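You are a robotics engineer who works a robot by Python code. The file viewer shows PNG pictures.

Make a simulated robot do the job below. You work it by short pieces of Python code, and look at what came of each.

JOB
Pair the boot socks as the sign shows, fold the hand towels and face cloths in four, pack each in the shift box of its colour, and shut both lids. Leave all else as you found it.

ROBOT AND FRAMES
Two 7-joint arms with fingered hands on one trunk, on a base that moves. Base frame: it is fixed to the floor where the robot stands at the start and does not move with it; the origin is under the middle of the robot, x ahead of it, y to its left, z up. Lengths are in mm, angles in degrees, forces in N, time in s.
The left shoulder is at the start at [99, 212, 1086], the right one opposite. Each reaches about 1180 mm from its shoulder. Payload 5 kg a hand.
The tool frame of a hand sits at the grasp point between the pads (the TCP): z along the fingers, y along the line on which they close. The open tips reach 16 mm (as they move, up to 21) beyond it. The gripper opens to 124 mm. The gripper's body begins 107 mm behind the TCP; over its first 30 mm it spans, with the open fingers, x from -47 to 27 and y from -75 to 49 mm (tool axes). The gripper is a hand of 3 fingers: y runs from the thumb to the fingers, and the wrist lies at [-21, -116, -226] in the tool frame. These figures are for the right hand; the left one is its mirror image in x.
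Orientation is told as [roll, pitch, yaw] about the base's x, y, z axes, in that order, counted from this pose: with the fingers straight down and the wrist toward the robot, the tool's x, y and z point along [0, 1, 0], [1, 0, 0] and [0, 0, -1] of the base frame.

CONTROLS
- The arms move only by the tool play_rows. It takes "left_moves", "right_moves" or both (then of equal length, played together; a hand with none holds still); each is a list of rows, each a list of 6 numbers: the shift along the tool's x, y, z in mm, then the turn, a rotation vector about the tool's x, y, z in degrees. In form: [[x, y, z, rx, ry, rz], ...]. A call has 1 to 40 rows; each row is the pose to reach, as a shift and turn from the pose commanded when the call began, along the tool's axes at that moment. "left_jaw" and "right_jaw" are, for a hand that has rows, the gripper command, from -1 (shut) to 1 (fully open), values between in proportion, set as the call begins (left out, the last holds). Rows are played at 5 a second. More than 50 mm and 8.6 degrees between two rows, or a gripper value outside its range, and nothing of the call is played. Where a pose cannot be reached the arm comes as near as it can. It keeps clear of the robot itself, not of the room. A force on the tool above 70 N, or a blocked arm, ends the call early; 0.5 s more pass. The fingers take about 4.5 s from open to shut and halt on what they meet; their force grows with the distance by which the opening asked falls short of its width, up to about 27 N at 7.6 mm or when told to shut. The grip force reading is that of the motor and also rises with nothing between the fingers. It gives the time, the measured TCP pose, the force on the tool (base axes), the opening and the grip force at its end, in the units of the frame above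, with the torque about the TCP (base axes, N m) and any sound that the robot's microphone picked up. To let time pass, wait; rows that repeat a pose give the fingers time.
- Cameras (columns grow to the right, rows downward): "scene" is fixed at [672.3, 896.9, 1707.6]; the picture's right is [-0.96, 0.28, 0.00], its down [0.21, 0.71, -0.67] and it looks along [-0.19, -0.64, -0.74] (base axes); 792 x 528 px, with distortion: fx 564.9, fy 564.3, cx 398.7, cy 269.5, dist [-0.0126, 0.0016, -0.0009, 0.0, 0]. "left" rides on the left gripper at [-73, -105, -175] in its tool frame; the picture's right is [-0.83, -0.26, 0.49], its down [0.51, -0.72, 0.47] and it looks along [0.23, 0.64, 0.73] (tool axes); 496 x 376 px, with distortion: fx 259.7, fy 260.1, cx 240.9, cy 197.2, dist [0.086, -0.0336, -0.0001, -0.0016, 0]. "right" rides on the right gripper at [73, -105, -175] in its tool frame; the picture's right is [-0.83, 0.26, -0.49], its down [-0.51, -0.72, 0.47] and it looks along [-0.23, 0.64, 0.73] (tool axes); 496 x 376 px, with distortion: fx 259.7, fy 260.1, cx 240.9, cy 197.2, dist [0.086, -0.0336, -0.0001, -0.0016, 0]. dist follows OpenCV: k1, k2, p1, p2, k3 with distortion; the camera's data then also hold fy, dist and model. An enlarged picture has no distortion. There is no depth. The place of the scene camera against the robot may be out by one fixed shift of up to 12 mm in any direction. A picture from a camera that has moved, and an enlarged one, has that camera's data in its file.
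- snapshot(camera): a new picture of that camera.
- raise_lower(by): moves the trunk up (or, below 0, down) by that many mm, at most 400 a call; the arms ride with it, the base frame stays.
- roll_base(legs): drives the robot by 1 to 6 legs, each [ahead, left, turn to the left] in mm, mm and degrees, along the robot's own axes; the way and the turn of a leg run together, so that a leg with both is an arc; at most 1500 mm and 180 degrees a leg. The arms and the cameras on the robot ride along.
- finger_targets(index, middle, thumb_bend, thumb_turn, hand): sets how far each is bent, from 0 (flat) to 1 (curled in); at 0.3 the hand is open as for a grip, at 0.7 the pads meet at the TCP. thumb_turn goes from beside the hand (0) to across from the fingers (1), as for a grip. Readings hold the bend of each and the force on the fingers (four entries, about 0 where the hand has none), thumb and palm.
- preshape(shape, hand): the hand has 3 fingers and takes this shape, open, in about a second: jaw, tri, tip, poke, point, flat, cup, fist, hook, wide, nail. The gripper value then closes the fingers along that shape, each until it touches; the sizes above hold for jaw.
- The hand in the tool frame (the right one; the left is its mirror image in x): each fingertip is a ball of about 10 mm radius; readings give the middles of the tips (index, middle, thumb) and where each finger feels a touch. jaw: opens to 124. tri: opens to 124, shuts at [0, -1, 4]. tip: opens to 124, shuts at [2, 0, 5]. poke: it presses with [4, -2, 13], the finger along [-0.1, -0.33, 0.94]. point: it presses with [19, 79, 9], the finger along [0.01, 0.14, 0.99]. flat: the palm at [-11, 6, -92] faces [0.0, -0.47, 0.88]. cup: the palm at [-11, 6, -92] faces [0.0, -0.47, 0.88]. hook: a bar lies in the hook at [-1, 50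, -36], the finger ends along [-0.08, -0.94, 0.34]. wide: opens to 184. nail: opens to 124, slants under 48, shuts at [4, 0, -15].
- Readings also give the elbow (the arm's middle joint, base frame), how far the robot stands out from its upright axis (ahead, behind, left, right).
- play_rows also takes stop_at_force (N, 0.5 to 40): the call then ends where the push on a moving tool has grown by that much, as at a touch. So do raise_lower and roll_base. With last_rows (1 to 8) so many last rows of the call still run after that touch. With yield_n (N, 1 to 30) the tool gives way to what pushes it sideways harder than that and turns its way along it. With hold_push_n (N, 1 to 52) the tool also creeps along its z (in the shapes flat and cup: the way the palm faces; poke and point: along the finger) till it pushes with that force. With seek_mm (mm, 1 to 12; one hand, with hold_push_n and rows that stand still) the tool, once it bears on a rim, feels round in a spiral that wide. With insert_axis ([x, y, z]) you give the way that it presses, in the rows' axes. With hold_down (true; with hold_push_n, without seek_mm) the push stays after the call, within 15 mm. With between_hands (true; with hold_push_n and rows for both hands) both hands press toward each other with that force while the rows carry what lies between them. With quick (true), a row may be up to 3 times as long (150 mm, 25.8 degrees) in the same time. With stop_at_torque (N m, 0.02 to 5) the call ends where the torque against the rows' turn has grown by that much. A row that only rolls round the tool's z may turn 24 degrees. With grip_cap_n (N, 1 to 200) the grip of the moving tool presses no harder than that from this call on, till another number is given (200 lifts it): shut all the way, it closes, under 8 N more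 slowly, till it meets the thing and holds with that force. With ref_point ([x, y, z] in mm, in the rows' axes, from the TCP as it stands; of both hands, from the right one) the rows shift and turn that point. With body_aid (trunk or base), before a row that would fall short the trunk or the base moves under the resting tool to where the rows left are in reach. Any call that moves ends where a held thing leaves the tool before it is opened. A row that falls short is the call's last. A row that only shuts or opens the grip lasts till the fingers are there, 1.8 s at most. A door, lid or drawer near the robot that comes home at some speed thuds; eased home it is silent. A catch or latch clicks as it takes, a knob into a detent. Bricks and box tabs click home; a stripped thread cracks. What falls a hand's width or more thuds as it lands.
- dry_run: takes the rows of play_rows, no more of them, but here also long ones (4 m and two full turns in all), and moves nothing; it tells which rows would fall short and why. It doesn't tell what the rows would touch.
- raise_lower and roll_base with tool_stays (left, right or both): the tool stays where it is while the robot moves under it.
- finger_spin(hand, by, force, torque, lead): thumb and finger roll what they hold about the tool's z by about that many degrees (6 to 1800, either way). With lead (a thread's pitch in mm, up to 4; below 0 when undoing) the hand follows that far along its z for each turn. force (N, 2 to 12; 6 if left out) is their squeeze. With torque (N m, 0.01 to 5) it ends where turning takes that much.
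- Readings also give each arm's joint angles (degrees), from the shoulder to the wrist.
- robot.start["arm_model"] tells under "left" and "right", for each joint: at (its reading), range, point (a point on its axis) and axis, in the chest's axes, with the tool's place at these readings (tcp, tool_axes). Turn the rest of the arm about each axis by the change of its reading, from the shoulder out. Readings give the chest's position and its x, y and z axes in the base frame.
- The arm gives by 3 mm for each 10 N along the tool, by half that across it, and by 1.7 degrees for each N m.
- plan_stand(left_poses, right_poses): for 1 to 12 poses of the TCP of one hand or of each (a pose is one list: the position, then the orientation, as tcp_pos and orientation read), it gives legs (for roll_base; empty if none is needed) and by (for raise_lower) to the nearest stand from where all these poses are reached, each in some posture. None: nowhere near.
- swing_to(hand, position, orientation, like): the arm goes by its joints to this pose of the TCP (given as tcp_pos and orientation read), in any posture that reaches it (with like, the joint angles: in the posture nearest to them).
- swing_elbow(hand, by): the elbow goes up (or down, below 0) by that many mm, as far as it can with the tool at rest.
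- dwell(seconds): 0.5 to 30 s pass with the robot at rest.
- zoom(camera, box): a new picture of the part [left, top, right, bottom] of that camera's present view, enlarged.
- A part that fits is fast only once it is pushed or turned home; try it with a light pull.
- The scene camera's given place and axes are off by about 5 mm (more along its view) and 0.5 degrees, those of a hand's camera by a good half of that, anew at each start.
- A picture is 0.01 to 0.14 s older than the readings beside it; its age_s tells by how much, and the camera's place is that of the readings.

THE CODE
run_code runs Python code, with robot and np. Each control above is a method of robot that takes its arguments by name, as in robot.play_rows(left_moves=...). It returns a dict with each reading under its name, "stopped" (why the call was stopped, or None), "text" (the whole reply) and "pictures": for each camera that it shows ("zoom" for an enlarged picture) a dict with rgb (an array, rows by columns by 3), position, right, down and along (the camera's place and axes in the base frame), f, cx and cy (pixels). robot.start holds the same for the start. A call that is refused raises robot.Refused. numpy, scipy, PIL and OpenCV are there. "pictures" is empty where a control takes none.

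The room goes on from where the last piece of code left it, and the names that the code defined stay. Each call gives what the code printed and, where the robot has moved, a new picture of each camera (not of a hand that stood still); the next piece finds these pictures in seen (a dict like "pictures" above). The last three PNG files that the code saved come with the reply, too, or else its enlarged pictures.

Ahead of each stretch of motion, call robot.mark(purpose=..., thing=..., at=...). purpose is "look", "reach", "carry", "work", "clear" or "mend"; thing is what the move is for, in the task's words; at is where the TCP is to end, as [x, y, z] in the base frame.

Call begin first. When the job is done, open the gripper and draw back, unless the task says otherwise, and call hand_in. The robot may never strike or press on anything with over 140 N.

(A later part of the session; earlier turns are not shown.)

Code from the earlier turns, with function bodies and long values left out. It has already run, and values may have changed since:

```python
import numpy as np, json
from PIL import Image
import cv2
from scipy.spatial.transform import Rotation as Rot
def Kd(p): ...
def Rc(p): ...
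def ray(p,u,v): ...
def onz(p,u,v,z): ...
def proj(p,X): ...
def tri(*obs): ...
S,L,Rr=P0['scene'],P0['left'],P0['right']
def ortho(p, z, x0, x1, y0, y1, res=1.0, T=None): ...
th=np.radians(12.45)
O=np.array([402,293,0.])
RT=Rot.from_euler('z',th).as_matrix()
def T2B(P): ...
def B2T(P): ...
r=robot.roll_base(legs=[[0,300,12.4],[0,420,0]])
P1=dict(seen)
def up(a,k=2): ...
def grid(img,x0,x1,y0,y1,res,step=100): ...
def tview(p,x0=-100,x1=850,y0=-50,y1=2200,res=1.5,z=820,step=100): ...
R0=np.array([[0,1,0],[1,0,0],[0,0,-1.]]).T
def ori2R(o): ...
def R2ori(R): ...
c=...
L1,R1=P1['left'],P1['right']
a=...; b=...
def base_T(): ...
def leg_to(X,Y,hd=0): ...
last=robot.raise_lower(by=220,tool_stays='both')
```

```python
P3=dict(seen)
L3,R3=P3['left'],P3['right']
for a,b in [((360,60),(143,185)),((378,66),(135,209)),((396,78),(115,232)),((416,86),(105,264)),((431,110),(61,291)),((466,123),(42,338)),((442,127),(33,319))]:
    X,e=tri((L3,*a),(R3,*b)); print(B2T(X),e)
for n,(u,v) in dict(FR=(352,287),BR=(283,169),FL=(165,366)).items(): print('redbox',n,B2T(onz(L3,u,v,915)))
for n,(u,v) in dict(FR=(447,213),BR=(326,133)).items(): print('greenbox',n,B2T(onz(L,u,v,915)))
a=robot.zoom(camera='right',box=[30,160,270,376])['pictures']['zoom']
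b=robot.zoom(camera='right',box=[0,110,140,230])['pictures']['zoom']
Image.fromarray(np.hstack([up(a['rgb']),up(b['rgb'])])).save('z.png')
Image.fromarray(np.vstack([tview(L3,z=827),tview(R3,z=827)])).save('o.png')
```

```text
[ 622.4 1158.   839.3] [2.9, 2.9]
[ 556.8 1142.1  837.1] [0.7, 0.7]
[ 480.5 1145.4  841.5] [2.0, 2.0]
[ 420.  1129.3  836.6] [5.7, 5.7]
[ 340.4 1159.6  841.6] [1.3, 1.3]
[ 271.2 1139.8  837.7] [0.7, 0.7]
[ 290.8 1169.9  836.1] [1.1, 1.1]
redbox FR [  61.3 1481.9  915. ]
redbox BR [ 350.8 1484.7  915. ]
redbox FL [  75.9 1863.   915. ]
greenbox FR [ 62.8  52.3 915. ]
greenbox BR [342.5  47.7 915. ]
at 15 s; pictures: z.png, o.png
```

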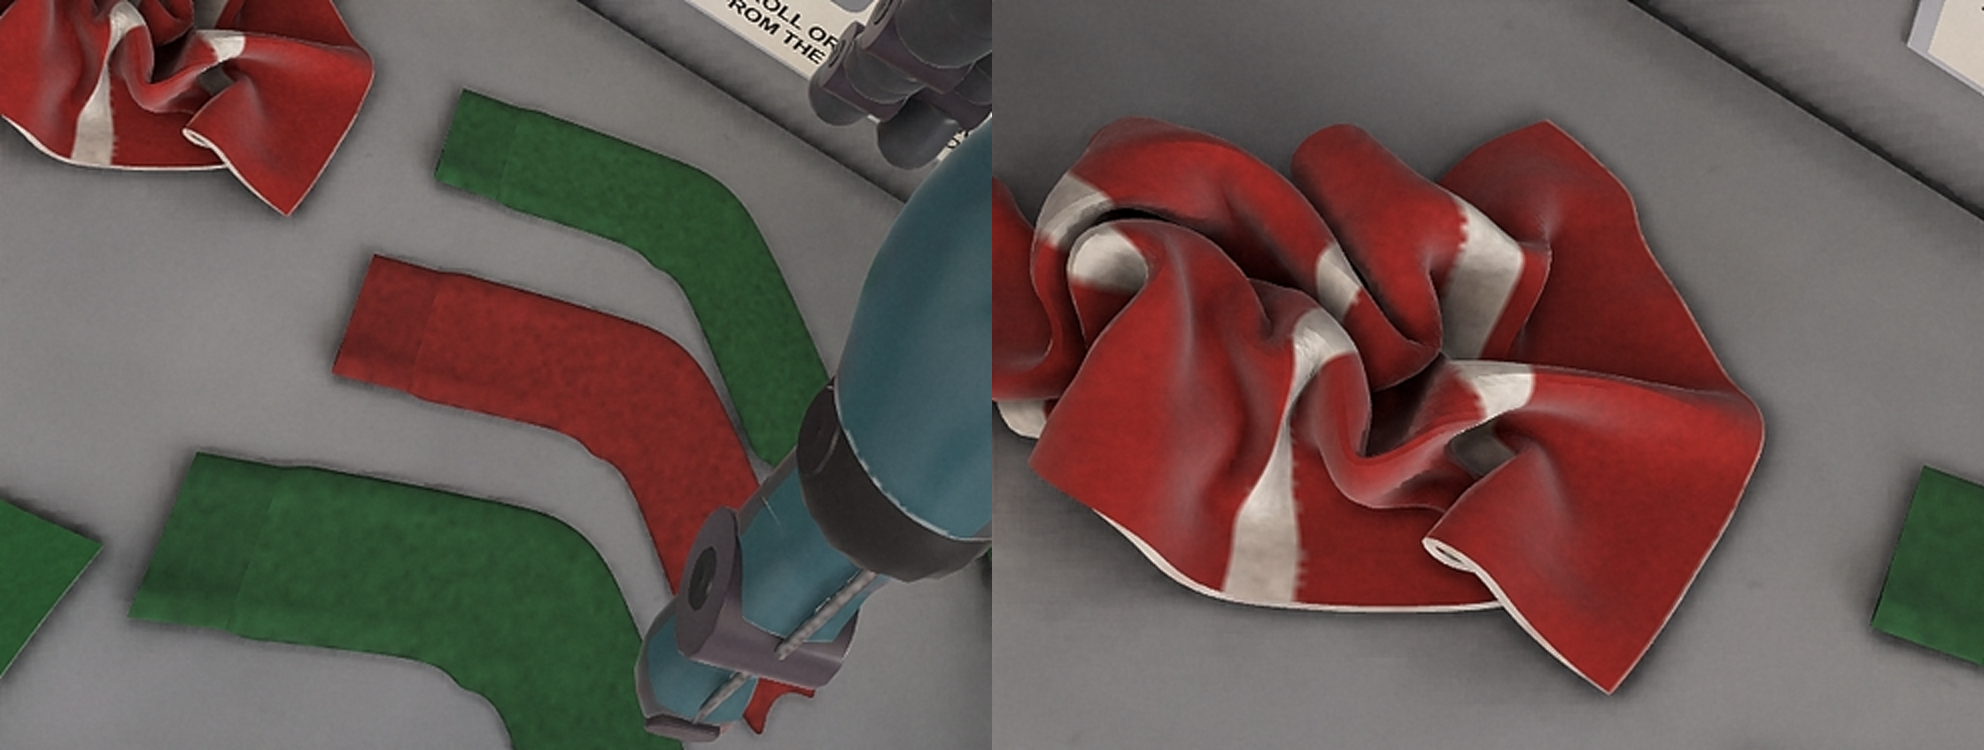

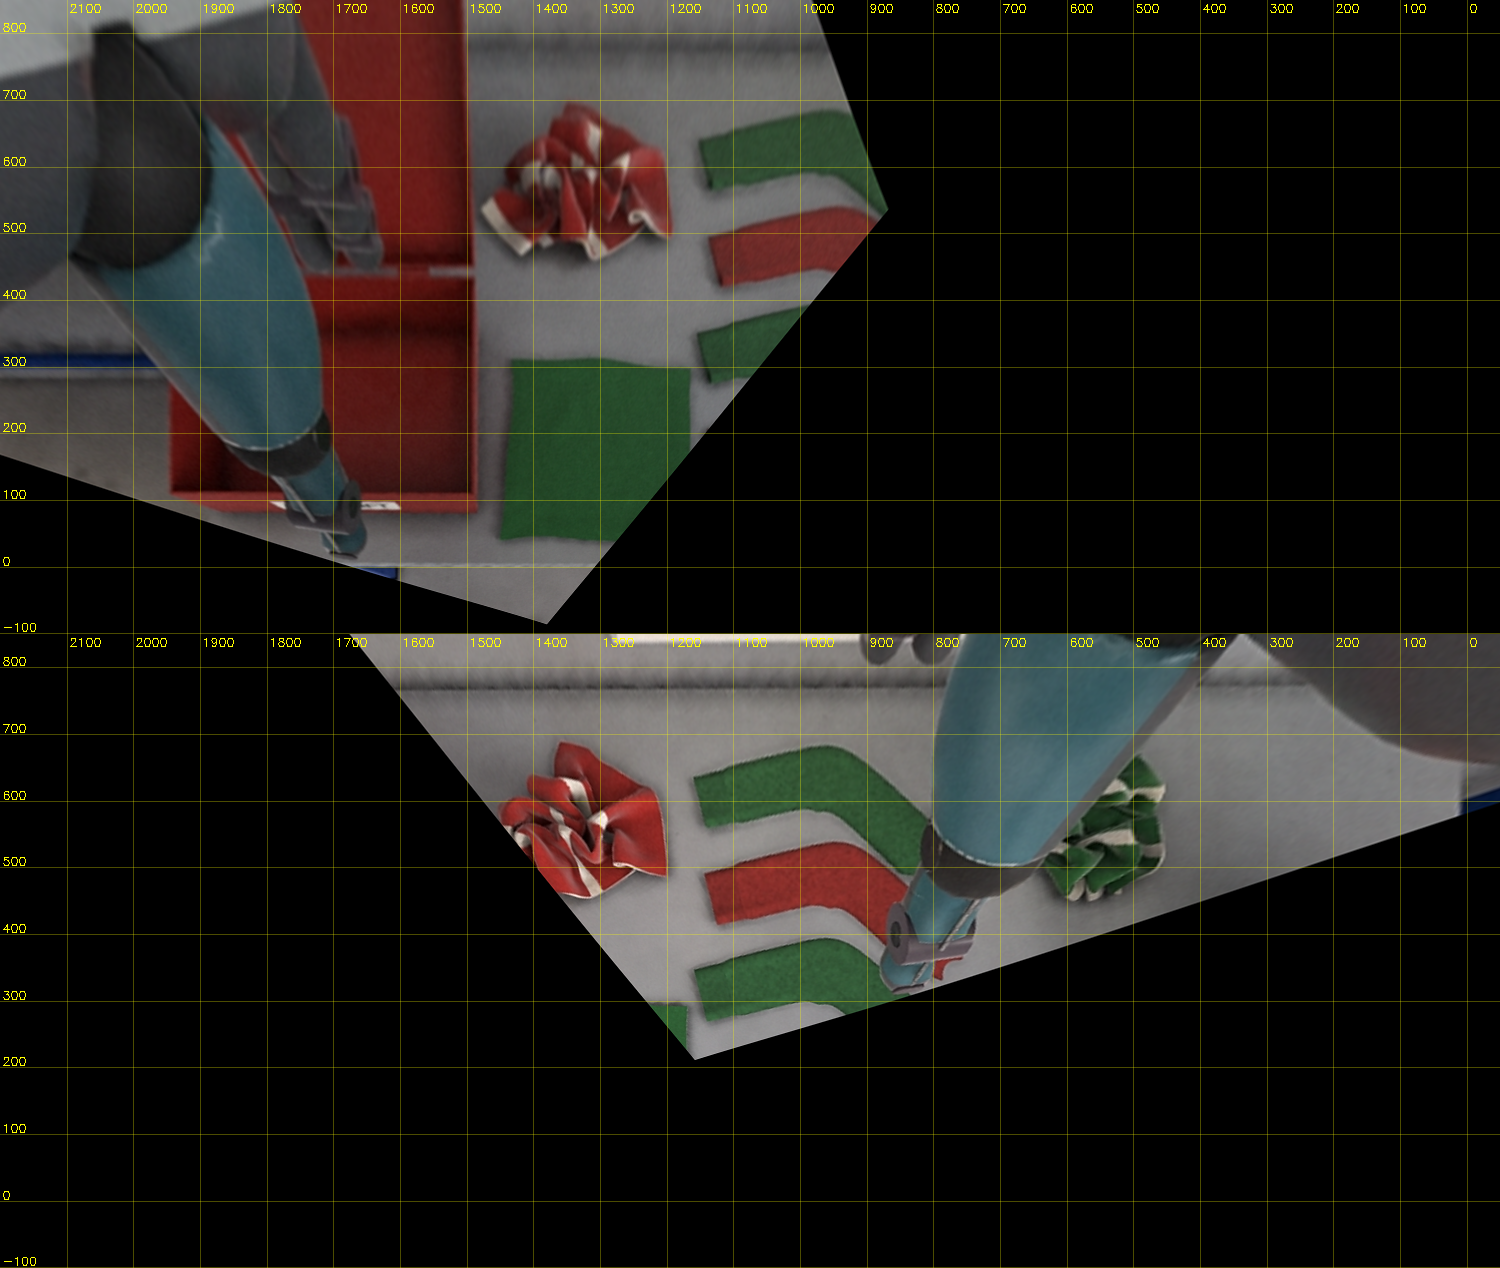

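```python
from scipy.interpolate import PchipInterpolator, CubicSpline
from scipy.spatial.transform import Slerp, RotationSpline
def mkR(yaw=0,pitch=0,roll=0):
    # table frame; pitch about the hand's own sideways axis (+ swings the fingers back toward the wrist side), roll about its forward axis
    return Rot.from_euler('xyz',[roll,pitch,yaw],degrees=True).as_matrix()@R0
def pose(h,r=None):
    r=r or last
    return B2T(r[h+'_tcp_pos']), RT.T@ori2R(r[h+'_orientation'])
def ypr(R): return R2ori(R)[::-1]
def W(x,y,z,yaw=0,pitch=0,roll=0): return (np.array([x,y,z],float),mkR(yaw,pitch,roll))
def plan(ways,v=40,w=7,ease=True,nmin=2):
    hs=list(ways); full={h:[pose(h)]+list(ways[h]) for h in hs}
    n=len(full[hs[0]]); assert all(len(full[h])==n for h in hs)
    seg=[max(max(np.linalg.norm(full[h][i+1][0]-full[h][i][0])/v, np.degrees(Rot.from_matrix(full[h][i][1].T@full[h][i+1][1]).magnitude())/w) for h in hs)+1e-3 for i in range(n-1)]
    t=np.r_[0,np.cumsum(seg)]
    fp={h:PchipInterpolator(t,np.array([q[0] for q in full[h]])) for h in hs}
    fr={}
    for h in hs:
        Rs=Rot.from_matrix(np.array([q[1] for q in full[h]])); fr[h]=Slerp(t,Rs)
    td=np.linspace(0,t[-1],600)
    ds=np.zeros(599)
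    for h in hs:
        p=fp[h](td); R=fr[h](np.clip(td,0,t[-1]))
        ds=np.maximum(ds,np.maximum(np.linalg.norm(np.diff(p,axis=0),axis=1)/v,np.degrees((R[:-1].inv()*R[1:]).magnitude())/w))
    s=np.r_[0,np.cumsum(ds+1e-9)]
    N=max(nmin,int(np.ceil(s[-1]+(1.4 if ease else 0))))
    wts=np.ones(N)
    if ease and N>=4: wts[0]=.55; wts[-1]=.35; wts[-2]=.75
    u=np.cumsum(wts)/wts.sum()*s[-1]
    tt=np.clip(np.interp(u,s,td),0,t[-1])
    return {h:[(fp[h](x),fr[h](x).as_matrix()) for x in tt] for h in hs}
def torows(h,ps):
    p0,R0_=pose(h)
    return [np.r_[R0_.T@(p-p0),np.degrees(Rot.from_matrix(R0_.T@R).as_rotvec())].round(2).tolist() for p,R in ps]
def jaw(wd): return float(np.clip(wd/62-1,-1,1))
def status(hs=('left','right')):
    print('t',last['t'],'stopped:',last['stopped'])
    for h in hs:
        p,R=pose(h)
        print(f" {h}: p{p} ypr{ypr(R)} F{np.array(last[h+'_wrist_force'])@RT} w {last[h+'_width']} g {last[h+'_grasp_force']} ff {last[h+'_finger forces']} elb{B2T(last[h+'_elbow'])} q{np.round(last[h+'_joint angles']).astype(int)}")
    for l in last['text'].split('\n'):
        if ':' not in l or l.split(':')[0] not in robot.start: 
            if not l.startswith('at '): print('  >',l)
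def play(pl,lw=None,rw=None,quiet=False,**kw):
    global last
    N=len(next(iter(pl.values())))
    for i in range(0,N,40):
        a={h+'_moves':torows(h,pl[h][i:i+40]) for h in pl}
        if i==0:
            if lw is not None: a['left_jaw']=jaw(lw)
            if rw is not None: a['right_jaw']=jaw(rw)
        last=robot.play_rows(**a,**kw)
        if last['stopped']: break
    if not quiet: status(list(pl))
    return last
def dry(pl):
    N=len(next(iter(pl.values()))); idx=np.unique(np.linspace(0,N-1,min(N,40)).astype(int))
    r=robot.dry_run(**{h+'_moves':torows(h,[pl[h][i] for i in idx]) for h in pl})
    print('dry',N,'rows:',r['text'][:700]); return r
def go(left=None,right=None,v=40,w=7,lw=None,rw=None,test=False,ease=True,nmin=2,**kw):
    ways={h:x for h,x in (('left',left),('right',right)) if x is not None}
    pl=plan(ways,v,w,ease,nmin)
    if test: return dry(pl)
    return play(pl,lw,rw,**kw)
def mark(purpose,thing,p): robot.mark(purpose=purpose,thing=thing,at=T2B(p).round(0).tolist())
status()
Lw=[W(220,1260,1130,-40),W(455,1100,990,-79)]
Rw=[W(350,890,1140,25),W(372,800,990,49)]
r=go(Lw,Rw,test=True)
print(r.keys())
```

```text
t 15.4 stopped: None
 left: p[  44.7 1534.1 1199. ] ypr[-0.1 -0.1 -0.2] F[ 0.1  0.1 -0.1] w 123.8 g 0.0 ff [0.0, 0.0, 0.0, 0.1, 0.0, 0.0] elb[-369.1 1584.9 1097. ] q[  -2   58   66  128   79 -102    8]
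 right: p[ 339.9 1018.7 1266.6] ypr[ 0.4 -0.2 -0.3] F[-0.  -0.1 -0.1] w 123.8 g 0.1 ff [0.1, 0.0, 0.1, 0.0, 0.0, 0.0] elb[ 154.1  581.5 1357.1] q[ 115   23  -73  106   62 -101   76]
dry 18 rows: every row is in reach
left fingertips at the last pose, as now bent (base frame): [[629.0, 1396.0, 987.0], [652.0, 1405.0, 986.0], [580.0, 1530.0, 989.0]]
right fingertips at the last pose, as now bent (base frame): [[619.0, 1220.0, 988.0], [641.0, 1209.0, 987.0], [558.0, 1090.0, 989.0]]
dict_keys(['stopped', 'text', 'every row is in reach', 'left fingertips at the last pose, as now bent (base frame)', 'right fingertips at the last pose, as now bent (base frame)', 'pictures'])
at 15 s; pictures: scene
```

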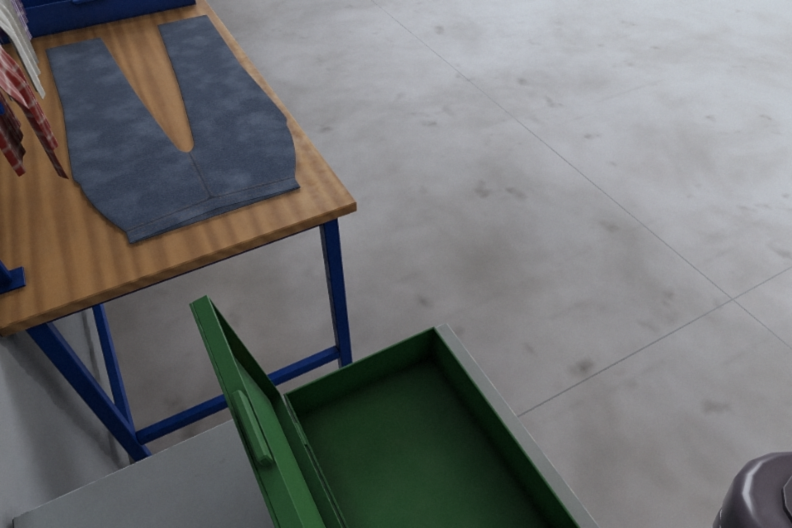

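```python
mark('reach','rear red boot sock',[455,1100,990])
go(Lw,Rw,lw=55,rw=55)
```

```text
t 19.6 stopped: None
 left: p[ 454.9 1099.9  991.4] ypr[-79.    0.    0.1] F[-0.1 -0.1  0.4] w 54.8 g 0.1 ff [0.1, 0.0, 0.0, 0.0, 0.0, 0.0] elb[  92.4 1433.7 1354.8] q[-60 142  63  78 136 -47 -62]
 right: p[371.1 799.3 991.5] ypr[48.7  0.1 -0.3] F[0.2 0.7 0.5] w 54.8 g 0.1 ff [0.0, 0.0, 0.1, 0.0, 0.0, 0.1] elb[   5.8  377.7 1210. ] q[ 91  53 -76 105  76 -55   3]
  > left joints allow a turn about the tool's z of: [20.0, -30.0]
  > right joints allow a turn about the tool's z of: [160.0, -170.0]
at 20 s; pictures: scene, right, left
```

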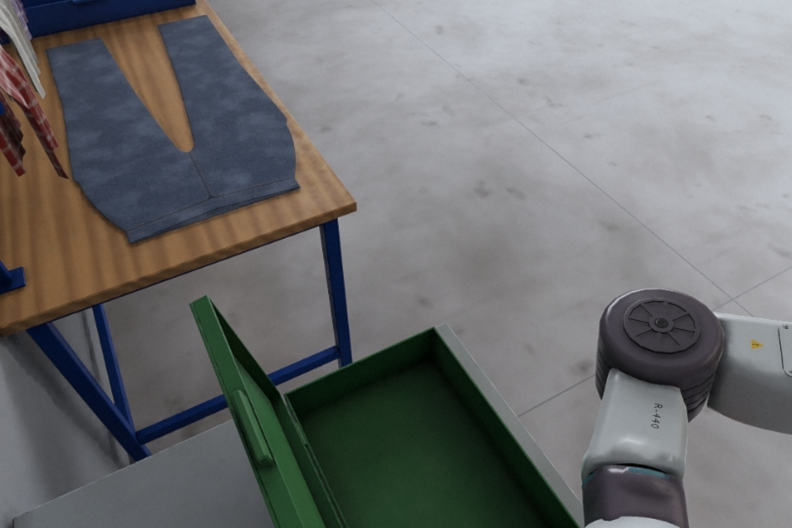

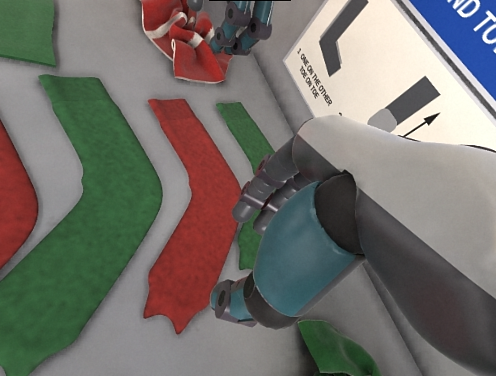

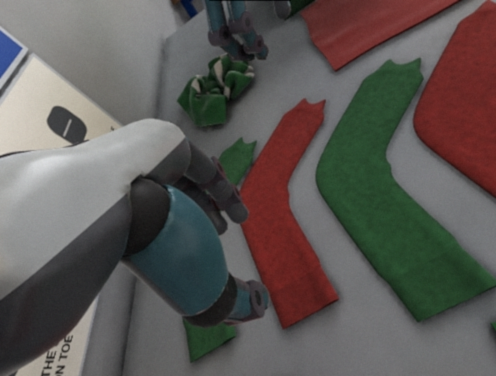

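```python
AM=robot.start['arm_model']
def fk(h,q,chest=None):
    m=AM[h]; R=np.eye(3); t=np.zeros(3); pts=[];axs=[]
    for i in range(7):
        a=np.array(m['axis'][i]); a=a/np.linalg.norm(a); p=np.array(m['point'][i])
        pts.append(R@p+t); axs.append(R@a)
        Ri=Rot.from_rotvec(a*np.radians(q[i]-m['at'][i])).as_matrix()
        t=R@(p-Ri@p)+t; R=R@Ri
    tcp=R@np.array(m['tcp'])+t; Rt=R@np.array(m['tool_axes']).T
    cp,cR=chest or chestT()
    return cR@tcp+cp, cR@Rt, np.array(pts)@cR.T+cp, np.array(axs)@cR.T
def chestT(): return B2T(last['chest position']), RT.T@np.array(last['chest axes']).T
def ik(h,p,R,q0,chest=None,it=60,qpref=None):
    q=np.array(q0,float); lo,hi=np.array(AM[h]['range']).T
    for k in range(it):
        pc,Rc_,pts,axs=fk(h,q,chest)
        e=np.r_[(p-pc)/300,Rot.from_matrix(R@Rc_.T).as_rotvec()]
        J=np.array([np.r_[np.cross(axs[i],pc-pts[i])/300,axs[i]] for i in range(7)]).T
        Jp=J.T@np.linalg.inv(J@J.T+1e-3*np.eye(6))
        dq=np.degrees(Jp@e)
        if qpref is not None and k<it-10: dq+=0.2*(np.eye(7)-np.linalg.pinv(J)@J)@(np.array(qpref)-q)
        dq*=min(1,15/max(1e-9,np.abs(dq).max())); q=np.clip(q+dq,lo,hi)
        if qpref is None and np.linalg.norm(e)<1e-4: break
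    return q,np.linalg.norm(e),pts
for h in ('left','right'):
    p,R,pts,_=fk(h,last[h+'_joint angles']); print(p,ypr(R),pts[[1,3,5]])
# self-motion of the left arm at several targets
def sweep(h,w,q0):
    out=[]
    q,e,pts=ik(h,*w,q0)
    for sgn in (1,-1):
        qq=q.copy(); prev=None
        for k in range(14):
            pc,Rc_,pts,axs=fk(h,qq)
            J=np.array([np.r_[np.cross(axs[i],pc-pts[i])/300,axs[i]] for i in range(7)]).T
            n=np.linalg.svd(J)[2][-1]
            if prev is None: n=n*sgn*np.sign(n[2])
            elif n@prev<0: n=-n
            prev=n
            qq,e,pts=ik(h,*w,qq+n*22)
            if e>1e-3: break
            print(sgn,qq.round().astype(int),pts[3])
sweep('left',W(455,1100,990,-79),last['left_joint angles'])
print()
sweep('left',W(170,1100,860,-79),last['left_joint angles'])
P4=dict(seen)
Image.fromarray(np.vstack([tview(P4['left'],0,750,650,1250,0.8,z=833,step=50),])).save('a.png')
Image.fromarray(np.vstack([tview(P4['right'],0,750,650,1250,0.8,z=833,step=50),])).save('b.png')
```

```text
[ 455.  1099.6  991.6] [-79.    0.    0.1] [[-298.7 1159.9 1307.9]
 [  92.4 1433.6 1355.8]
 [ 453.4 1217.2 1217.2]]
[370.8 799.7 992. ] [48.7  0.1 -0.3] [[-297.8  736.5 1307.9]
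 [   5.3  377.6 1210.3]
 [ 309.7  699.4 1217.7]]
1 [-66 140  72  78 128 -51 -57] [  87.9 1443.6 1322.4]
1 [-66 140  72  78 128 -51 -57] [  87.9 1443.6 1322.4]
1 [-66 140  72  78 128 -51 -57] [  87.9 1443.6 1322.4]
1 [-66 140  72  78 128 -51 -57] [  87.9 1443.6 1322.4]
1 [-66 140  72  78 128 -51 -57] [  87.9 1443.6 1322.4]
1 [-66 140  72  78 128 -51 -57] [  87.9 1443.6 1322.4]
1 [-66 140  72  78 128 -51 -57] [  87.9 1443.6 1322.4]
1 [-66 140  72  78 128 -51 -57] [  87.9 1443.6 1322.4]
1 [-66 140  72  78 128 -51 -57] [  87.9 1443.6 1322.4]
1 [-66 140  72  78 128 -51 -57] [  87.9 1443.6 1322.4]
1 [-66 140  72  78 128 -51 -57] [  87.9 1443.6 1322.4]
1 [-66 140  72  78 128 -51 -57] [  87.9 1443.6 1322.4]
1 [-66 140  72  78 128 -51 -57] [  87.9 1443.6 1322.4]
1 [-66 140  72  78 128 -51 -57] [  87.9 1443.6 1322.4]
-1 [-54 145  50  78 150 -43 -70] [  99.5 1412.  1397.4]

1 [-58 126  44 120  97 -20 -29] [  -1.3 1534.6 1344.4]
1 [-66 122  54 120  93 -26 -28] [ -22.  1551.8 1305.3]
1 [-66 122  54 120  93 -26 -28] [ -22.  1551.8 1305.3]
1 [-66 122  54 120  93 -26 -28] [ -22.  1551.8 1305.3]
1 [-66 122  54 120  93 -26 -28] [ -22.  1551.8 1305.3]
1 [-66 122  54 120  93 -26 -28] [ -22.  1551.8 1305.3]
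1 [-66 122  54 120  93 -26 -28] [ -22.  1551.8 1305.3]
1 [-66 122  54 120  93 -26 -28] [ -22.  1551.8 1305.3]
1 [-66 122  54 120  93 -26 -28] [ -22.  1551.8 1305.3]
1 [-66 122  54 120  93 -26 -28] [ -22.  1551.8 1305.3]
1 [-66 122  54 120  93 -26 -28] [ -22.  1551.8 1305.3]
1 [-66 122  54 120  93 -26 -28] [ -22.  1551.8 1305.3]
1 [-66 122  54 120  93 -26 -28] [ -22.  1551.8 1305.3]
1 [-66 122  54 120  93 -26 -28] [ -22.  1551.8 1305.3]
-1 [-47 135  28 120 120  -8 -46] [  37.9 1484.9 1413.9]
-1 [-46 138  25 120 136  -6 -60] [  45.8 1471.8 1427.1]
-1 [-45 139  23 120 151  -5 -75] [  50.5 1463.4 1434.8]
-1 [-44 140  22 120 164  -4 -87] [  53.3 1458.2 1439.3]
-1 [-44 140  22 120 164  -4 -87] [  53.3 1458.2 1439.3]
-1 [-44 140  22 120 164  -4 -87] [  53.3 1458.2 1439.3]
-1 [-44 140  22 120 164  -4 -87] [  53.3 1458.2 1439.3]
-1 [-44 140  22 120 164  -4 -87] [  53.3 1458.2 1439.3]
-1 [-44 140  22 120 164  -4 -87] [  53.3 1458.2 1439.3]
-1 [-44 140  22 120 164  -4 -87] [  53.3 1458.2 1439.3]
-1 [-44 140  22 120 164  -4 -87] [  53.3 1458.2 1439.3]
-1 [-44 140  22 120 164  -4 -87] [  53.3 1458.2 1439.3]
-1 [-44 140  22 120 164  -4 -87] [  53.3 1458.2 1439.3]
-1 [-44 140  22 120 164  -4 -87] [  53.3 1458.2 1439.3]
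at 20 s; pictures: a.png, b.png
```

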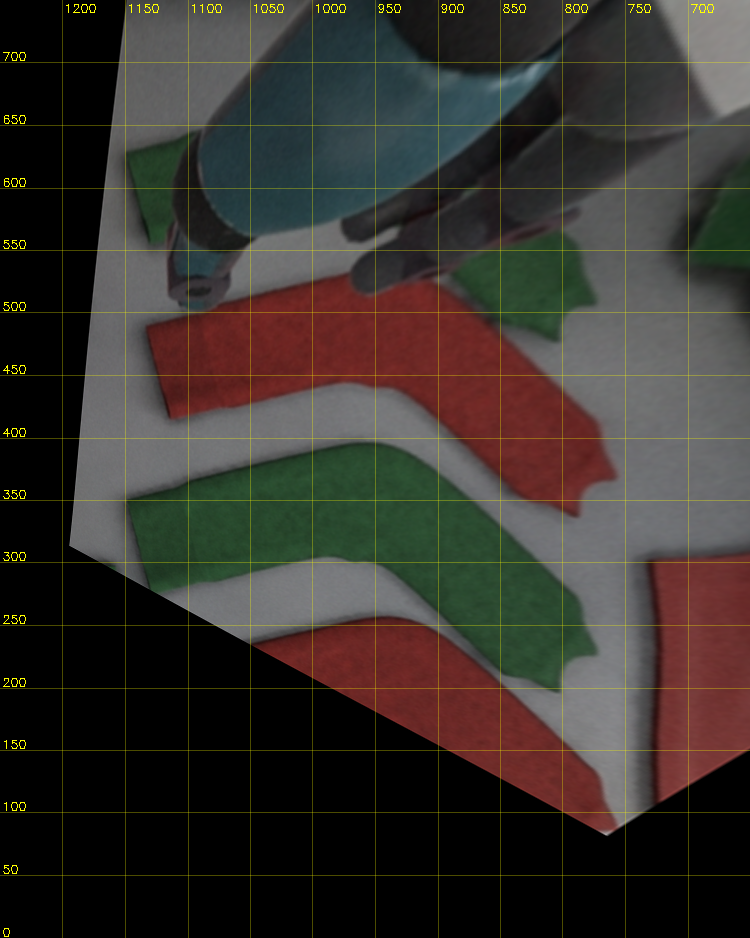

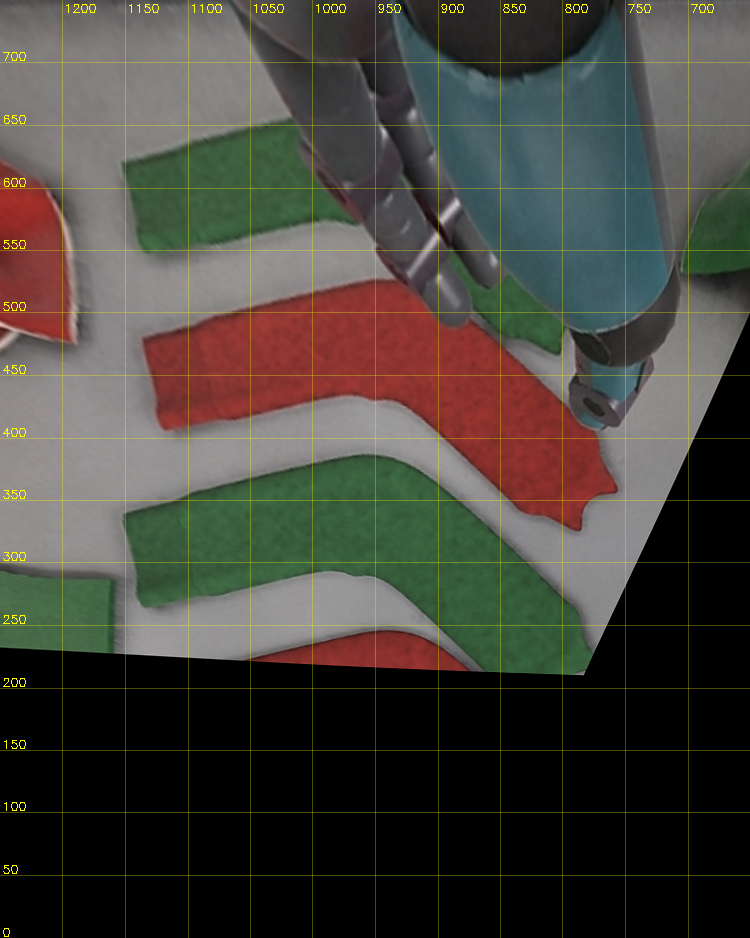

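```python
def dirv(a): return np.array([np.cos(np.radians(a)),np.sin(np.radians(a)),0])
gl=np.array([452,1124,0])+45*dirv(-78); gr=np.array([342,771.5,0])+52*dirv(48)
print(gl,gr)
r=go([W(*gl[:2],850,-78),W(gl[0]-100,gl[1],930,-78),W(gl[0]-290,gl[1],850,-78)],[W(*gr[:2],850,48),W(gr[0]-100,gr[1],930,48),W(gr[0]-290,gr[1],850,48)],test=True)
def still(hs,n):
    return {h:[pose(h)]*n for h in hs}
def tips(h):
    p,R=pose(h); return np.array(last[h+'_fingertips'])@R.T+p
if 'every row is in reach' in r['text']:
    mark('reach','rear red boot sock',[*gl[:2],850])
    go([W(*gl[:2],866,-78)],[W(*gr[:2],866,48)],v=35)
    play(still(['left','right'],7),hold_push_n=6)
    print(tips('left'),tips('right'))
```

```text
[ 461.4 1080.     0. ] [376.8 810.1   0. ]
dry 14 rows: left hand would fall short: row 4 (row 4: joint 1, 2 at its end (1 is at the shoulder); short by 21.0 mm and 0.0 degrees; another posture of the arm reaches the last pose; with body_aid the robot looks for a place from which the rows are in reach)
left fingertips at the last pose, as now bent (base frame): [[344.0, 1347.0, 845.0], [365.0, 1356.0, 845.0], [320.0, 1419.0, 847.0]]
right fingertips at the last pose, as now bent (base frame): [[324.0, 1139.0, 845.0], [344.0, 1127.0, 845.0], [294.0, 1069.0, 847.0]]
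at 20 s; pictures: scene
```

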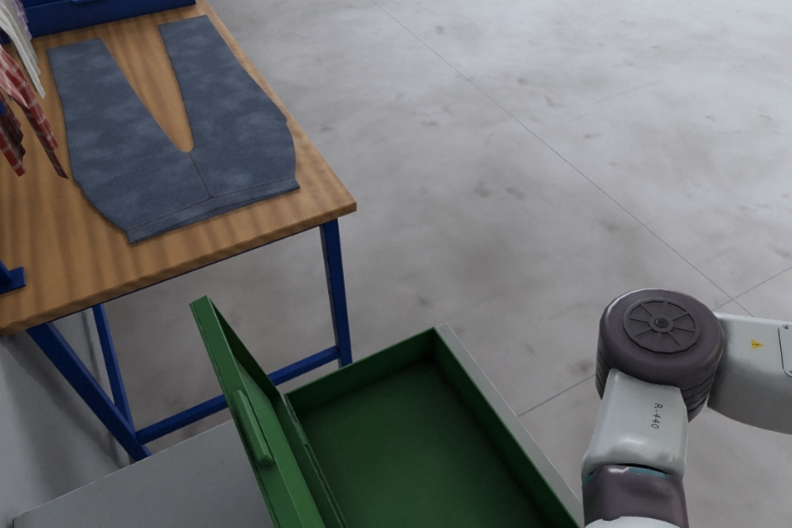

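```python
q0=np.array(last['left_joint angles'])
for tgt in (W(461,1080,960,-78),W(400,1150,1000,-78),W(300,1200,1000,-78)):
  for pref in ([95,50,-76,90,76,-55,0],[110,45,-100,90,100,-55,-20]):
    q1,e,pts=ik('left',*tgt,pref)
    print('target',tgt[0],q1.round(),e,pts[3])
    for s_ in (.25,.5,.75):
        p,R,pts,_=fk('left',q0+(q1-q0)*s_); print('   ',s_,p,ypr(R),'elb',pts[3],'wr',pts[5])
```

```text
target [ 461. 1080.  960.] [ 92.  38. -74.  77. 102. -64. -48.] 2.858956053334607e-06 [  80.4 1429.9 1191.4]
    0.25 [ 385.2 1579.2 1132.4] [-46.5   9.6  13.3] elb [-125.6 1584.  1450.6] wr [ 309.6 1613.4 1372.9]
    0.5 [ 234.9 1705.   992.7] [-30.7   2.6   1.9] elb [-264.5 1638.4 1300.5] wr [ 151.3 1770.9 1223.8]
    0.75 [ 337.3 1441.1  851.9] [-44.7  -5.5 -11.5] elb [-149.8 1580.4 1131.3] wr [ 286.9 1583.7 1056.5]
target [ 461. 1080.  960.] [102.  39. -92.  77. 114. -55. -51.] 6.297422331590449e-07 [  89.9 1435.6 1251.7]
    0.25 [ 381.1 1589.3 1131.4] [-44.7   8.3  13.2] elb [-131.6 1584.1 1457.2] wr [ 300.9 1625.3 1370.1]
    0.5 [ 238.  1695.9  976.5] [-28.7  -0.5  -0.1] elb [-264.9 1638.4 1302.4] wr [ 145.3 1771.7 1200.9]
    0.75 [ 352.3 1404.6  849. ] [-44.3  -8.9 -13.4] elb [-131.9 1580.9 1149.6] wr [ 297.7 1559.8 1043. ]
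target [ 400. 1150. 1000.] [ 92.  50. -73.  89. 104. -65. -46.] 1.914780005471411e-06 [  22.1 1503.9 1213.3]
    0.25 [ 390.6 1530.5 1139.8] [-51.   11.   12.8] elb [-111.5 1572.2 1466.5] wr [ 323.6 1567.3 1382.5]
    0.5 [ 244.3 1664.5 1050.2] [-36.4   4.4   4.1] elb [-260.7 1636.4 1348.9] wr [ 168.3 1726.9 1284.8]
    0.75 [ 303.8 1459.6  928.3] [-48.2  -4.2  -7.8] elb [-185.7 1610.3 1187.2] wr [ 254.5 1592.2 1139.7]
target [ 400. 1150. 1000.] [105.  51. -92.  89. 114. -57. -50.] 3.167487717858004e-07 [  28.8 1509.1 1277. ]
    0.25 [ 386.3 1545.9 1143.4] [-49.   10.   13.3] elb [-120.1 1572.3 1475.7] wr [ 313.4 1582.1 1384.4]
    0.5 [ 242.9 1664.8 1036.6] [-34.2   1.3   2.9] elb [-266.6 1636.6 1351.6] wr [ 156.7 1735.1 1265.4]
    0.75 [ 317.5 1429.7  922.4] [-47.7  -7.8  -9.2] elb [-171.8 1610.8 1204.1] wr [ 262.5 1575.1 1123.8]
target [ 300. 1200. 1000.] [ 89.  63. -73. 104. 105. -62. -45.] 1.0647031734448384e-07 [ -66.1 1572.  1228.8]
    0.25 [ 391.2 1475.2 1132.4] [-56.3  13.1  12. ] elb [ -93.2 1557.2 1481.3] wr [ 335.3 1512.  1377.9]
    0.5 [ 244.  1610.8 1083.5] [-42.9   8.3   6.7] elb [-254.  1628.  1402.9] wr [ 180.7 1663.  1324.3]
    0.75 [ 247.7 1458.1  975.5] [-52.   -0.6  -3.6] elb [-232.8 1631.8 1252.1] wr [ 203.  1573.4 1197.9]
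target [ 300. 1200. 1000.] [106.  64. -95. 104. 113. -55. -48.] 1.0130366918943956e-07 [ -58.8 1574.8 1287. ]
    0.25 [ 386.3 1498.7 1142.6] [-53.7  12.7  13.4] elb [-106.1 1557.9 1494.1] wr [ 323.  1531.5 1386.8]
    0.5 [ 234.7 1624.8 1075. ] [-39.9   5.5   6.4] elb [-269.5 1628.7 1405.5] wr [ 160.2 1681.9 1311.4]
    0.75 [ 256.3 1439.   966. ] [-51.1  -4.2  -4.7] elb [-226.3 1631.9 1261.7] wr [ 204.2 1566.7 1179.9]
at 20 s; pictures: none, as the robot has not moved
```

```python
A=W(130,1270,1080,-60)
qa=q0.copy()
for s_ in np.linspace(0,1,10)[1:]:
    p0,R0_=pose('left'); qa,e,pts=ik('left',p0+(A[0]-p0)*s_,mkR(-79+19*s_),qa)
print(qa.round(),pts[3],e)
for tgt in (A,W(170,1240,1060,-65),W(250,1200,1040,-70)):
  for pref in ([70,65,-60,110,90,-70,-30],[95,70,-85,110,100,-60,-30]):
    q1,e,pts=ik('left',*tgt,pref)
    print('target',tgt[0],q1.round(),e,pts[3])
    for s_ in (.25,.5,.75):
        p,R,pts,_=fk('left',qa+(q1-qa)*s_); print('   ',s_,p,ypr(R),'elb',pts[3],'wr',pts[5])
r=go([A],test=True)
```

```text
[-21.  89.  41. 131. 104. -56. -24.] [-269.8 1638.8 1301.1] 2.9574055759361925e-07
target [ 130. 1270. 1080.] [ 69.  91. -50. 131. 104. -55. -25.] 1.7853042381421959e-06 [-269.7 1638.8 1312.7]
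    0.25 [ 131.  1265.7 1079.9] [-60.5  -0.1  -0. ] elb [-265.4 1638.5 1303.3] wr [  92.6 1377.4 1305.2]
    0.5 [ 131.3 1264.7 1080.1] [-60.7   0.    0. ] elb [-263.8 1638.4 1307.1] wr [  93.3 1376.1 1305.6]
    0.75 [ 131.  1266.6 1080.2] [-60.5   0.1   0.1] elb [-265.4 1638.5 1310.8] wr [  92.6 1377.5 1306. ]
target [ 130. 1270. 1080.] [ 99.  91. -80. 131. 104. -55. -24.] 3.3185424726603563e-07 [-269.8 1638.8 1308.9]
    0.25 [ 131.1 1265.4 1080. ] [-60.6  -0.   -0. ] elb [-264.8 1638.4 1302.7] wr [  92.9 1377.  1305.4]
    0.5 [ 131.5 1264.9 1080.3] [-60.8   0.1   0.1] elb [-263.3 1638.4 1306.4] wr [  93.5 1375.7 1306.2]
    0.75 [ 131.  1267.3 1080.5] [-60.5   0.2   0.1] elb [-265.5 1638.5 1309.3] wr [  92.5 1377.6 1306.6]
target [ 170. 1240. 1060.] [ 71.  81. -51. 126. 101. -60. -26.] 1.6254265803659675e-05 [-206.6 1628.4 1260.8]
    0.25 [ 136.  1276.1 1073.1] [-59.1  -0.7  -0.5] elb [-271.8 1638.3 1283.7] wr [  94.9 1389.9 1296.9]
    0.5 [ 145.  1269.7 1066. ] [-59.8  -1.5  -0.9] elb [-260.4 1636.3 1266.2] wr [ 105.5 1387.4 1288. ]
    0.75 [ 156.8 1255.1 1061.2] [-62.   -1.5  -0.9] elb [-236.9 1632.9 1256.5] wr [ 121.7 1374.1 1283.3]
target [ 170. 1240. 1060.] [ 98.  83. -80. 126. 103. -55. -27.] 4.421825859013033e-06 [-205.8 1630.4 1294.2]
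    0.25 [ 137.  1269.8 1072.1] [-59.5  -1.4  -0.8] elb [-268.1 1638.2 1286.3] wr [  96.7 1386.7 1294.4]
    0.5 [ 146.9 1258.5 1064.9] [-60.6  -2.4  -1.4] elb [-253.  1636.3 1274.7] wr [ 109.  1380.9 1284.7]
    0.75 [ 158.5 1244.6 1060.7] [-62.9  -2.2  -1.2] elb [-228.9 1633.5 1275.7] wr [ 125.1 1367.  1281.1]
target [ 250. 1200. 1040.] [ 75.  67. -53. 115.  97. -66. -29.] 9.12114516687287e-07 [-112.7 1589.1 1201.3]
    0.25 [ 148.4 1296.8 1063.5] [-56.4  -1.9  -1.2] elb [-280.1 1636.5 1255.7] wr [ 102.  1413.9 1284.5]
    0.5 [ 175.6 1284.8 1044.7] [-57.4  -3.9  -2.8] elb [-252.1 1627.  1209. ] wr [ 132.2 1412.5 1260.4]
    0.75 [ 211.5 1244.9 1035. ] [-62.5  -4.   -2.7] elb [-190.5 1610.8 1184.9] wr [ 179.5 1376.  1250.7]
target [ 250. 1200. 1040.] [ 98.  71. -81. 115. 103. -57. -31.] 4.720853925368353e-07 [-110.1 1599.6 1272.3]
    0.25 [ 150.5 1283.  1061.9] [-57.1  -3.4  -2.2] elb [-273.2 1636.7 1261. ] wr [ 105.6 1407.5 1279.1]
    0.5 [ 180.  1258.8 1044.1] [-58.8  -6.2  -4.1] elb [-237.1 1628.6 1226.1] wr [ 139.9 1397.4 1253.6]
    0.75 [ 214.7 1218.8 1036. ] [-64.3  -5.8  -3.5] elb [-173.3 1615.5 1224.9] wr [ 186.7 1358.1 1247. ]
dry 11 rows: every row is in reach
left fingertips at the last pose, as now bent (base frame): [[274.0, 1528.0, 1075.0], [291.0, 1544.0, 1075.0], [230.0, 1589.0, 1077.0]]
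at 20 s; pictures: scene
```

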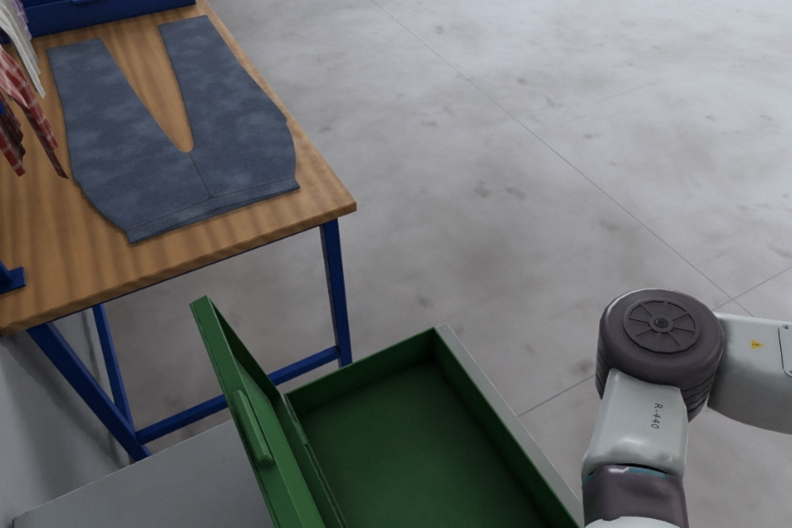

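```python
def swing(h,w,like):
    global last
    last=robot.swing_to(hand=h,position=T2B(w[0]).tolist(),orientation=R2ori(RT@w[1]).tolist(),like=[float(x) for x in like]); status([h])
mark('mend','left arm posture, to reach the red boot sock',A[0])
go([A])
P5=last['pictures']
B=W(300,1170,1020,-72)
q1,e,pts=ik('left',*B,[85,60,-70,108,98,-62,-35]); qa=np.array(last['left_joint angles'])
mid=[fk('left',qa+(q1-qa)*s_)[0] for s_ in (.2,.4,.6,.8)]; print(q1,np.array(mid))
if max(m[1] for m in mid)<1380 and min(m[2] for m in mid)>960:
    mark('reach','rear red boot sock',B[0]); swing('left',B,q1)
Image.fromarray(tview(P5['left'],0,750,400,1250,0.8,z=833,step=50)).save('a.png')
```

```text
t 22.3 stopped: None
 left: p[ 130.1 1269.5 1080.5] ypr[-60.1  -0.2   0.1] F[-0.1 -0.3 -0.3] w 54.8 g 0.1 ff [0.0, 0.0, 0.0, 0.0, 0.1, 0.0] elb[-269.9 1638.8 1300. ] q[-22  89  43 131 104 -56 -24]
  > left joints allow a turn about the tool's z of: [180.0, -40.0]
[ 86.9  61.7 -68.2 108.   98.9 -62.  -32.4] [[ 151.9 1299.  1061.2]
 [ 181.  1292.5 1036.9]
 [ 218.4 1255.7 1018.6]
 [ 259.1 1206.5 1012.6]]
t 29.2 stopped: None
 left: p[ 299.5 1170.1 1019.8] ypr[-72.   -0.3   0. ] F[ 0.2 -0.2 -0.4] w 54.8 g 0.1 ff [0.0, 0.1, 0.1, 0.0, 0.0, 0.1] elb[ -60.1 1564.9 1213.1] q[ 85  62 -66 108  98 -63 -32]
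Traceback (most recent call last):
  File "code14", line 13, in <module>
    Image.fromarray(tview(P5['left'],0,750,400,1250,0.8,z=833,step=50)).save('a.png')
                          ~~^^^^^^^^
KeyError: 'left'
at 29 s; pictures: scene, left
```

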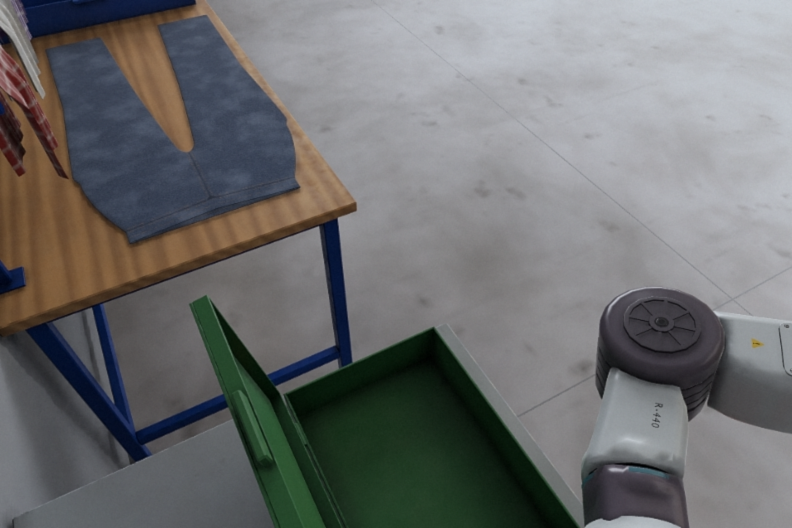

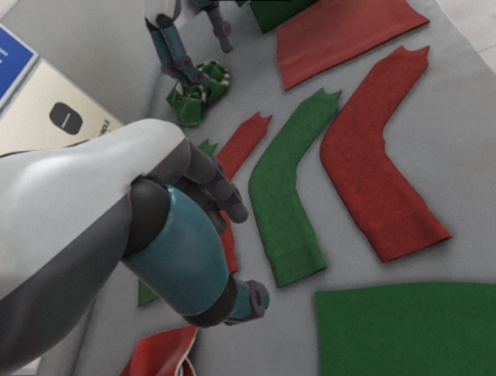

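```python
P5=dict(seen)
Image.fromarray(tview(P5['left'],0,600,400,1250,0.8,z=833,step=50)).save('a.png')
r=go([W(440,1090,940,-78),W(*gl[:2],850,-78),W(gl[0]-100,gl[1],930,-78),W(gl[0]-290,gl[1],850,-78)],[W(*gr[:2],930,48),W(*gr[:2],850,48),W(gr[0]-100,gr[1],930,48),W(gr[0]-290,gr[1],850,48)],test=True)
```

```text
dry 17 rows: every row is in reach
left fingertips at the last pose, as now bent (base frame): [[345.0, 1348.0, 845.0], [366.0, 1358.0, 845.0], [321.0, 1420.0, 847.0]]
right fingertips at the last pose, as now bent (base frame): [[323.0, 1138.0, 845.0], [343.0, 1127.0, 845.0], [293.0, 1069.0, 847.0]]
at 29 s; pictures: scene, a.png
```

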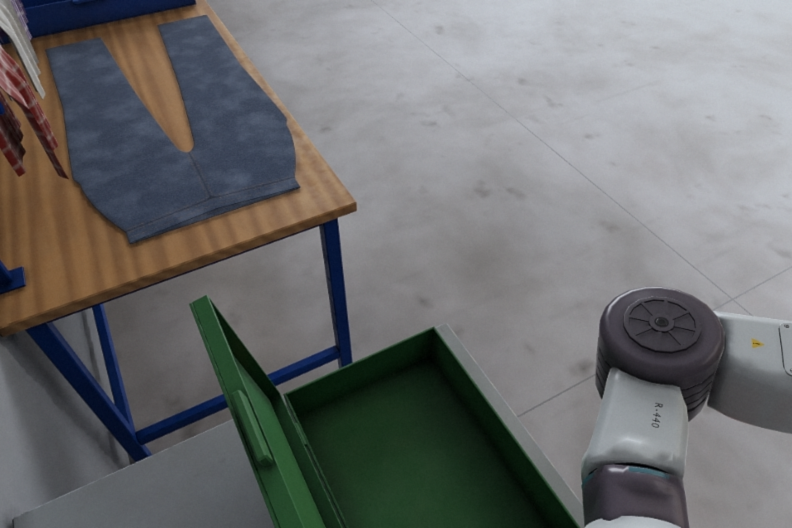

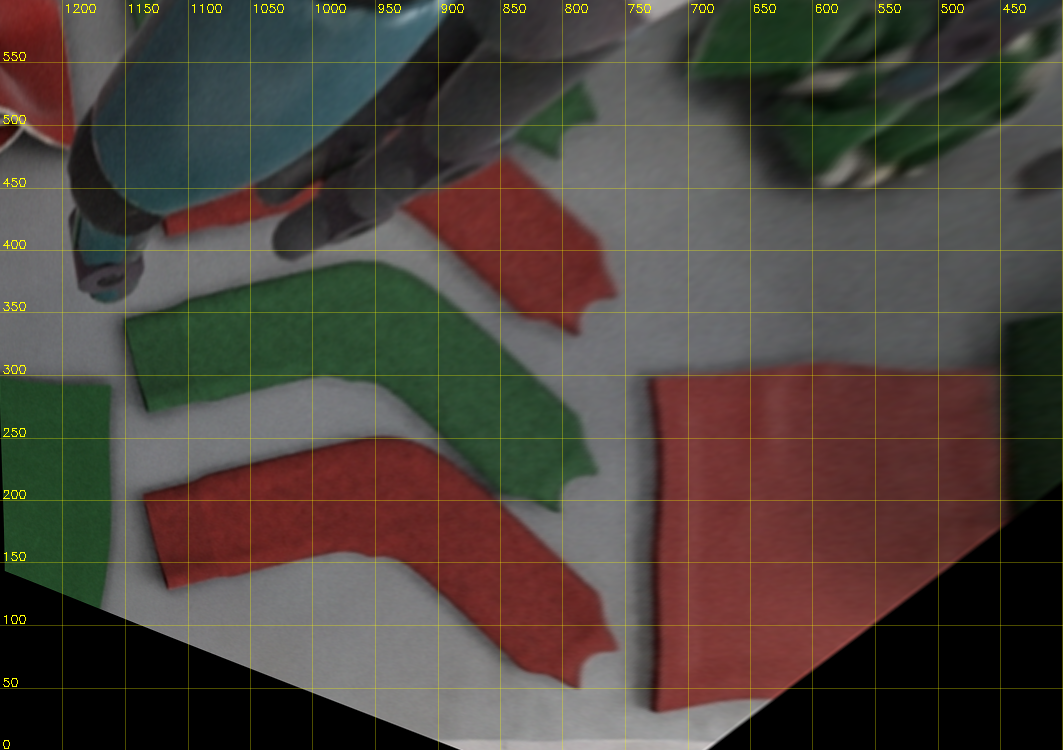

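```python
gl[0]=458
mark('reach','rear red boot sock',[*gl[:2],850])
go([W(435,1092,935,-77),W(*gl[:2],866,-78)],[W(*gr[:2],920,48),W(*gr[:2],866,48)],v=35)
play(still(['left','right'],7),hold_push_n=6)
print(tips('left'),tips('right'))
```

```text
t 31.4 stopped: None
 left: p[ 458.5 1080.9  865.6] ypr[-77.7   0.2   0.1] F[ 0.3 -0.2  0. ] w 54.8 g 0.2 ff [0.1, 0.0, 0.1, 0.0, 0.0, 0.0] elb[  69.2 1412.3 1131.1] q[ 83  36 -70  73  96 -62 -52]
 right: p[375.9 810.7 866.6] ypr[48.3 -0.3  0.1] F[0.3 0.4 0.1] w 54.8 g 0.0 ff [0.0, 0.1, 0.1, 0.0, 0.0, 0.1] elb[   5.6  397.1 1155.9] q[ 82  49 -79 100  70 -46   2]
  > left joints allow a turn about the tool's z of: [120.0, -210.0]
  > right joints allow a turn about the tool's z of: [160.0, -170.0]
t 33.1 stopped: None
 left: p[ 458.7 1081.8  847.5] ypr[-77.7   0.3   0.1] F[ 0.2 -0.1 -0.3] w 54.8 g 0.0 ff [0.0, 0.0, 0.0, 0.1, 0.0, 0.0] elb[  67.2 1408.5 1123. ] q[ 82  35 -70  72  96 -61 -54]
 right: p[376.9 810.6 848.7] ypr[48.3 -0.3  0.1] F[0.2 0.3 0.4] w 54.8 g 0.1 ff [0.0, 0.1, 0.0, 0.0, 0.0, 0.0] elb[   5.5  400.2 1148.1] q[ 81  49 -79  98  69 -45   2]
  > left_mean force: [0.4, -0.28, -0.2]
  > right_mean force: [-0.02, 0.39, 0.21]
  > left joints allow a turn about the tool's z of: [120.0, -210.0]
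  > right joints allow a turn about the tool's z of: [160.0, -170.0]
[[ 459.  1043.8  842.2]
 [ 480.6 1049.6  843.2]
 [ 450.2 1119.6  845. ]] [[395.7 843.4 843.7]
 [412.6 828.1 843.8]
 [351.6 782.7 845.6]]
at 33 s; pictures: scene, right, left
```

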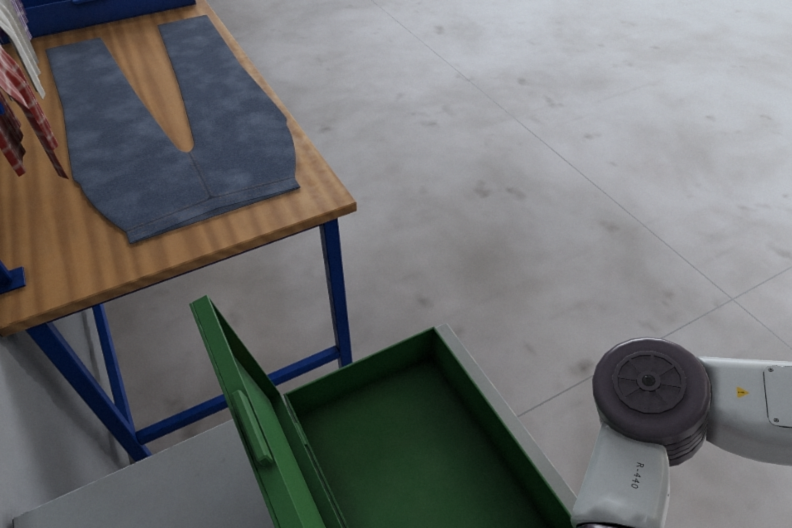

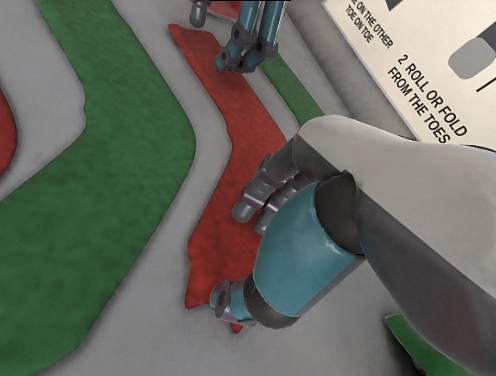

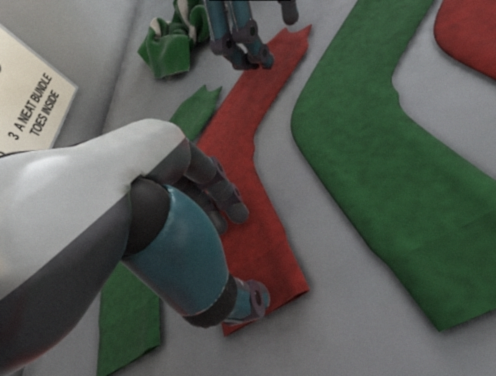

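```python
play(still(['left','right'],7),hold_push_n=6)
print(tips('left'),tips('right'))
```

```text
t 35.0 stopped: None
 left: p[ 458.1 1080.9  835.4] ypr[-77.9   0.1  -0. ] F[1.6 0.3 6.5] w 54.8 g 0.1 ff [0.1, 0.0, 0.0, 0.0, 0.0, 0.1] elb[  67.3 1403.6 1115.9] q[ 81  34 -69  70  96 -61 -55]
 right: p[377.  811.1 837.3] ypr[48.2 -0.8  0. ] F[-0.4 -0.3  7.2] w 54.8 g 0.0 ff [0.0, 0.0, 0.0, 0.1, 0.0, 0.0] elb[   3.9  402.7 1141.9] q[ 80  48 -79  98  68 -43   1]
  > left_mean force: [0.7, 0.02, 2.1]
  > right_mean force: [0.21, 0.17, 2.47]
  > left joints allow a turn about the tool's z of: [120.0, -210.0]
  > right joints allow a turn about the tool's z of: [160.0, -170.0]
[[ 458.1 1042.8  830.2]
 [ 481.  1048.8  830.4]
 [ 449.8 1118.9  832.5]] [[395.  842.6 833.1]
 [412.8 828.5 832.7]
 [351.7 783.2 833.9]]
at 35 s; pictures: scene, right, left
```

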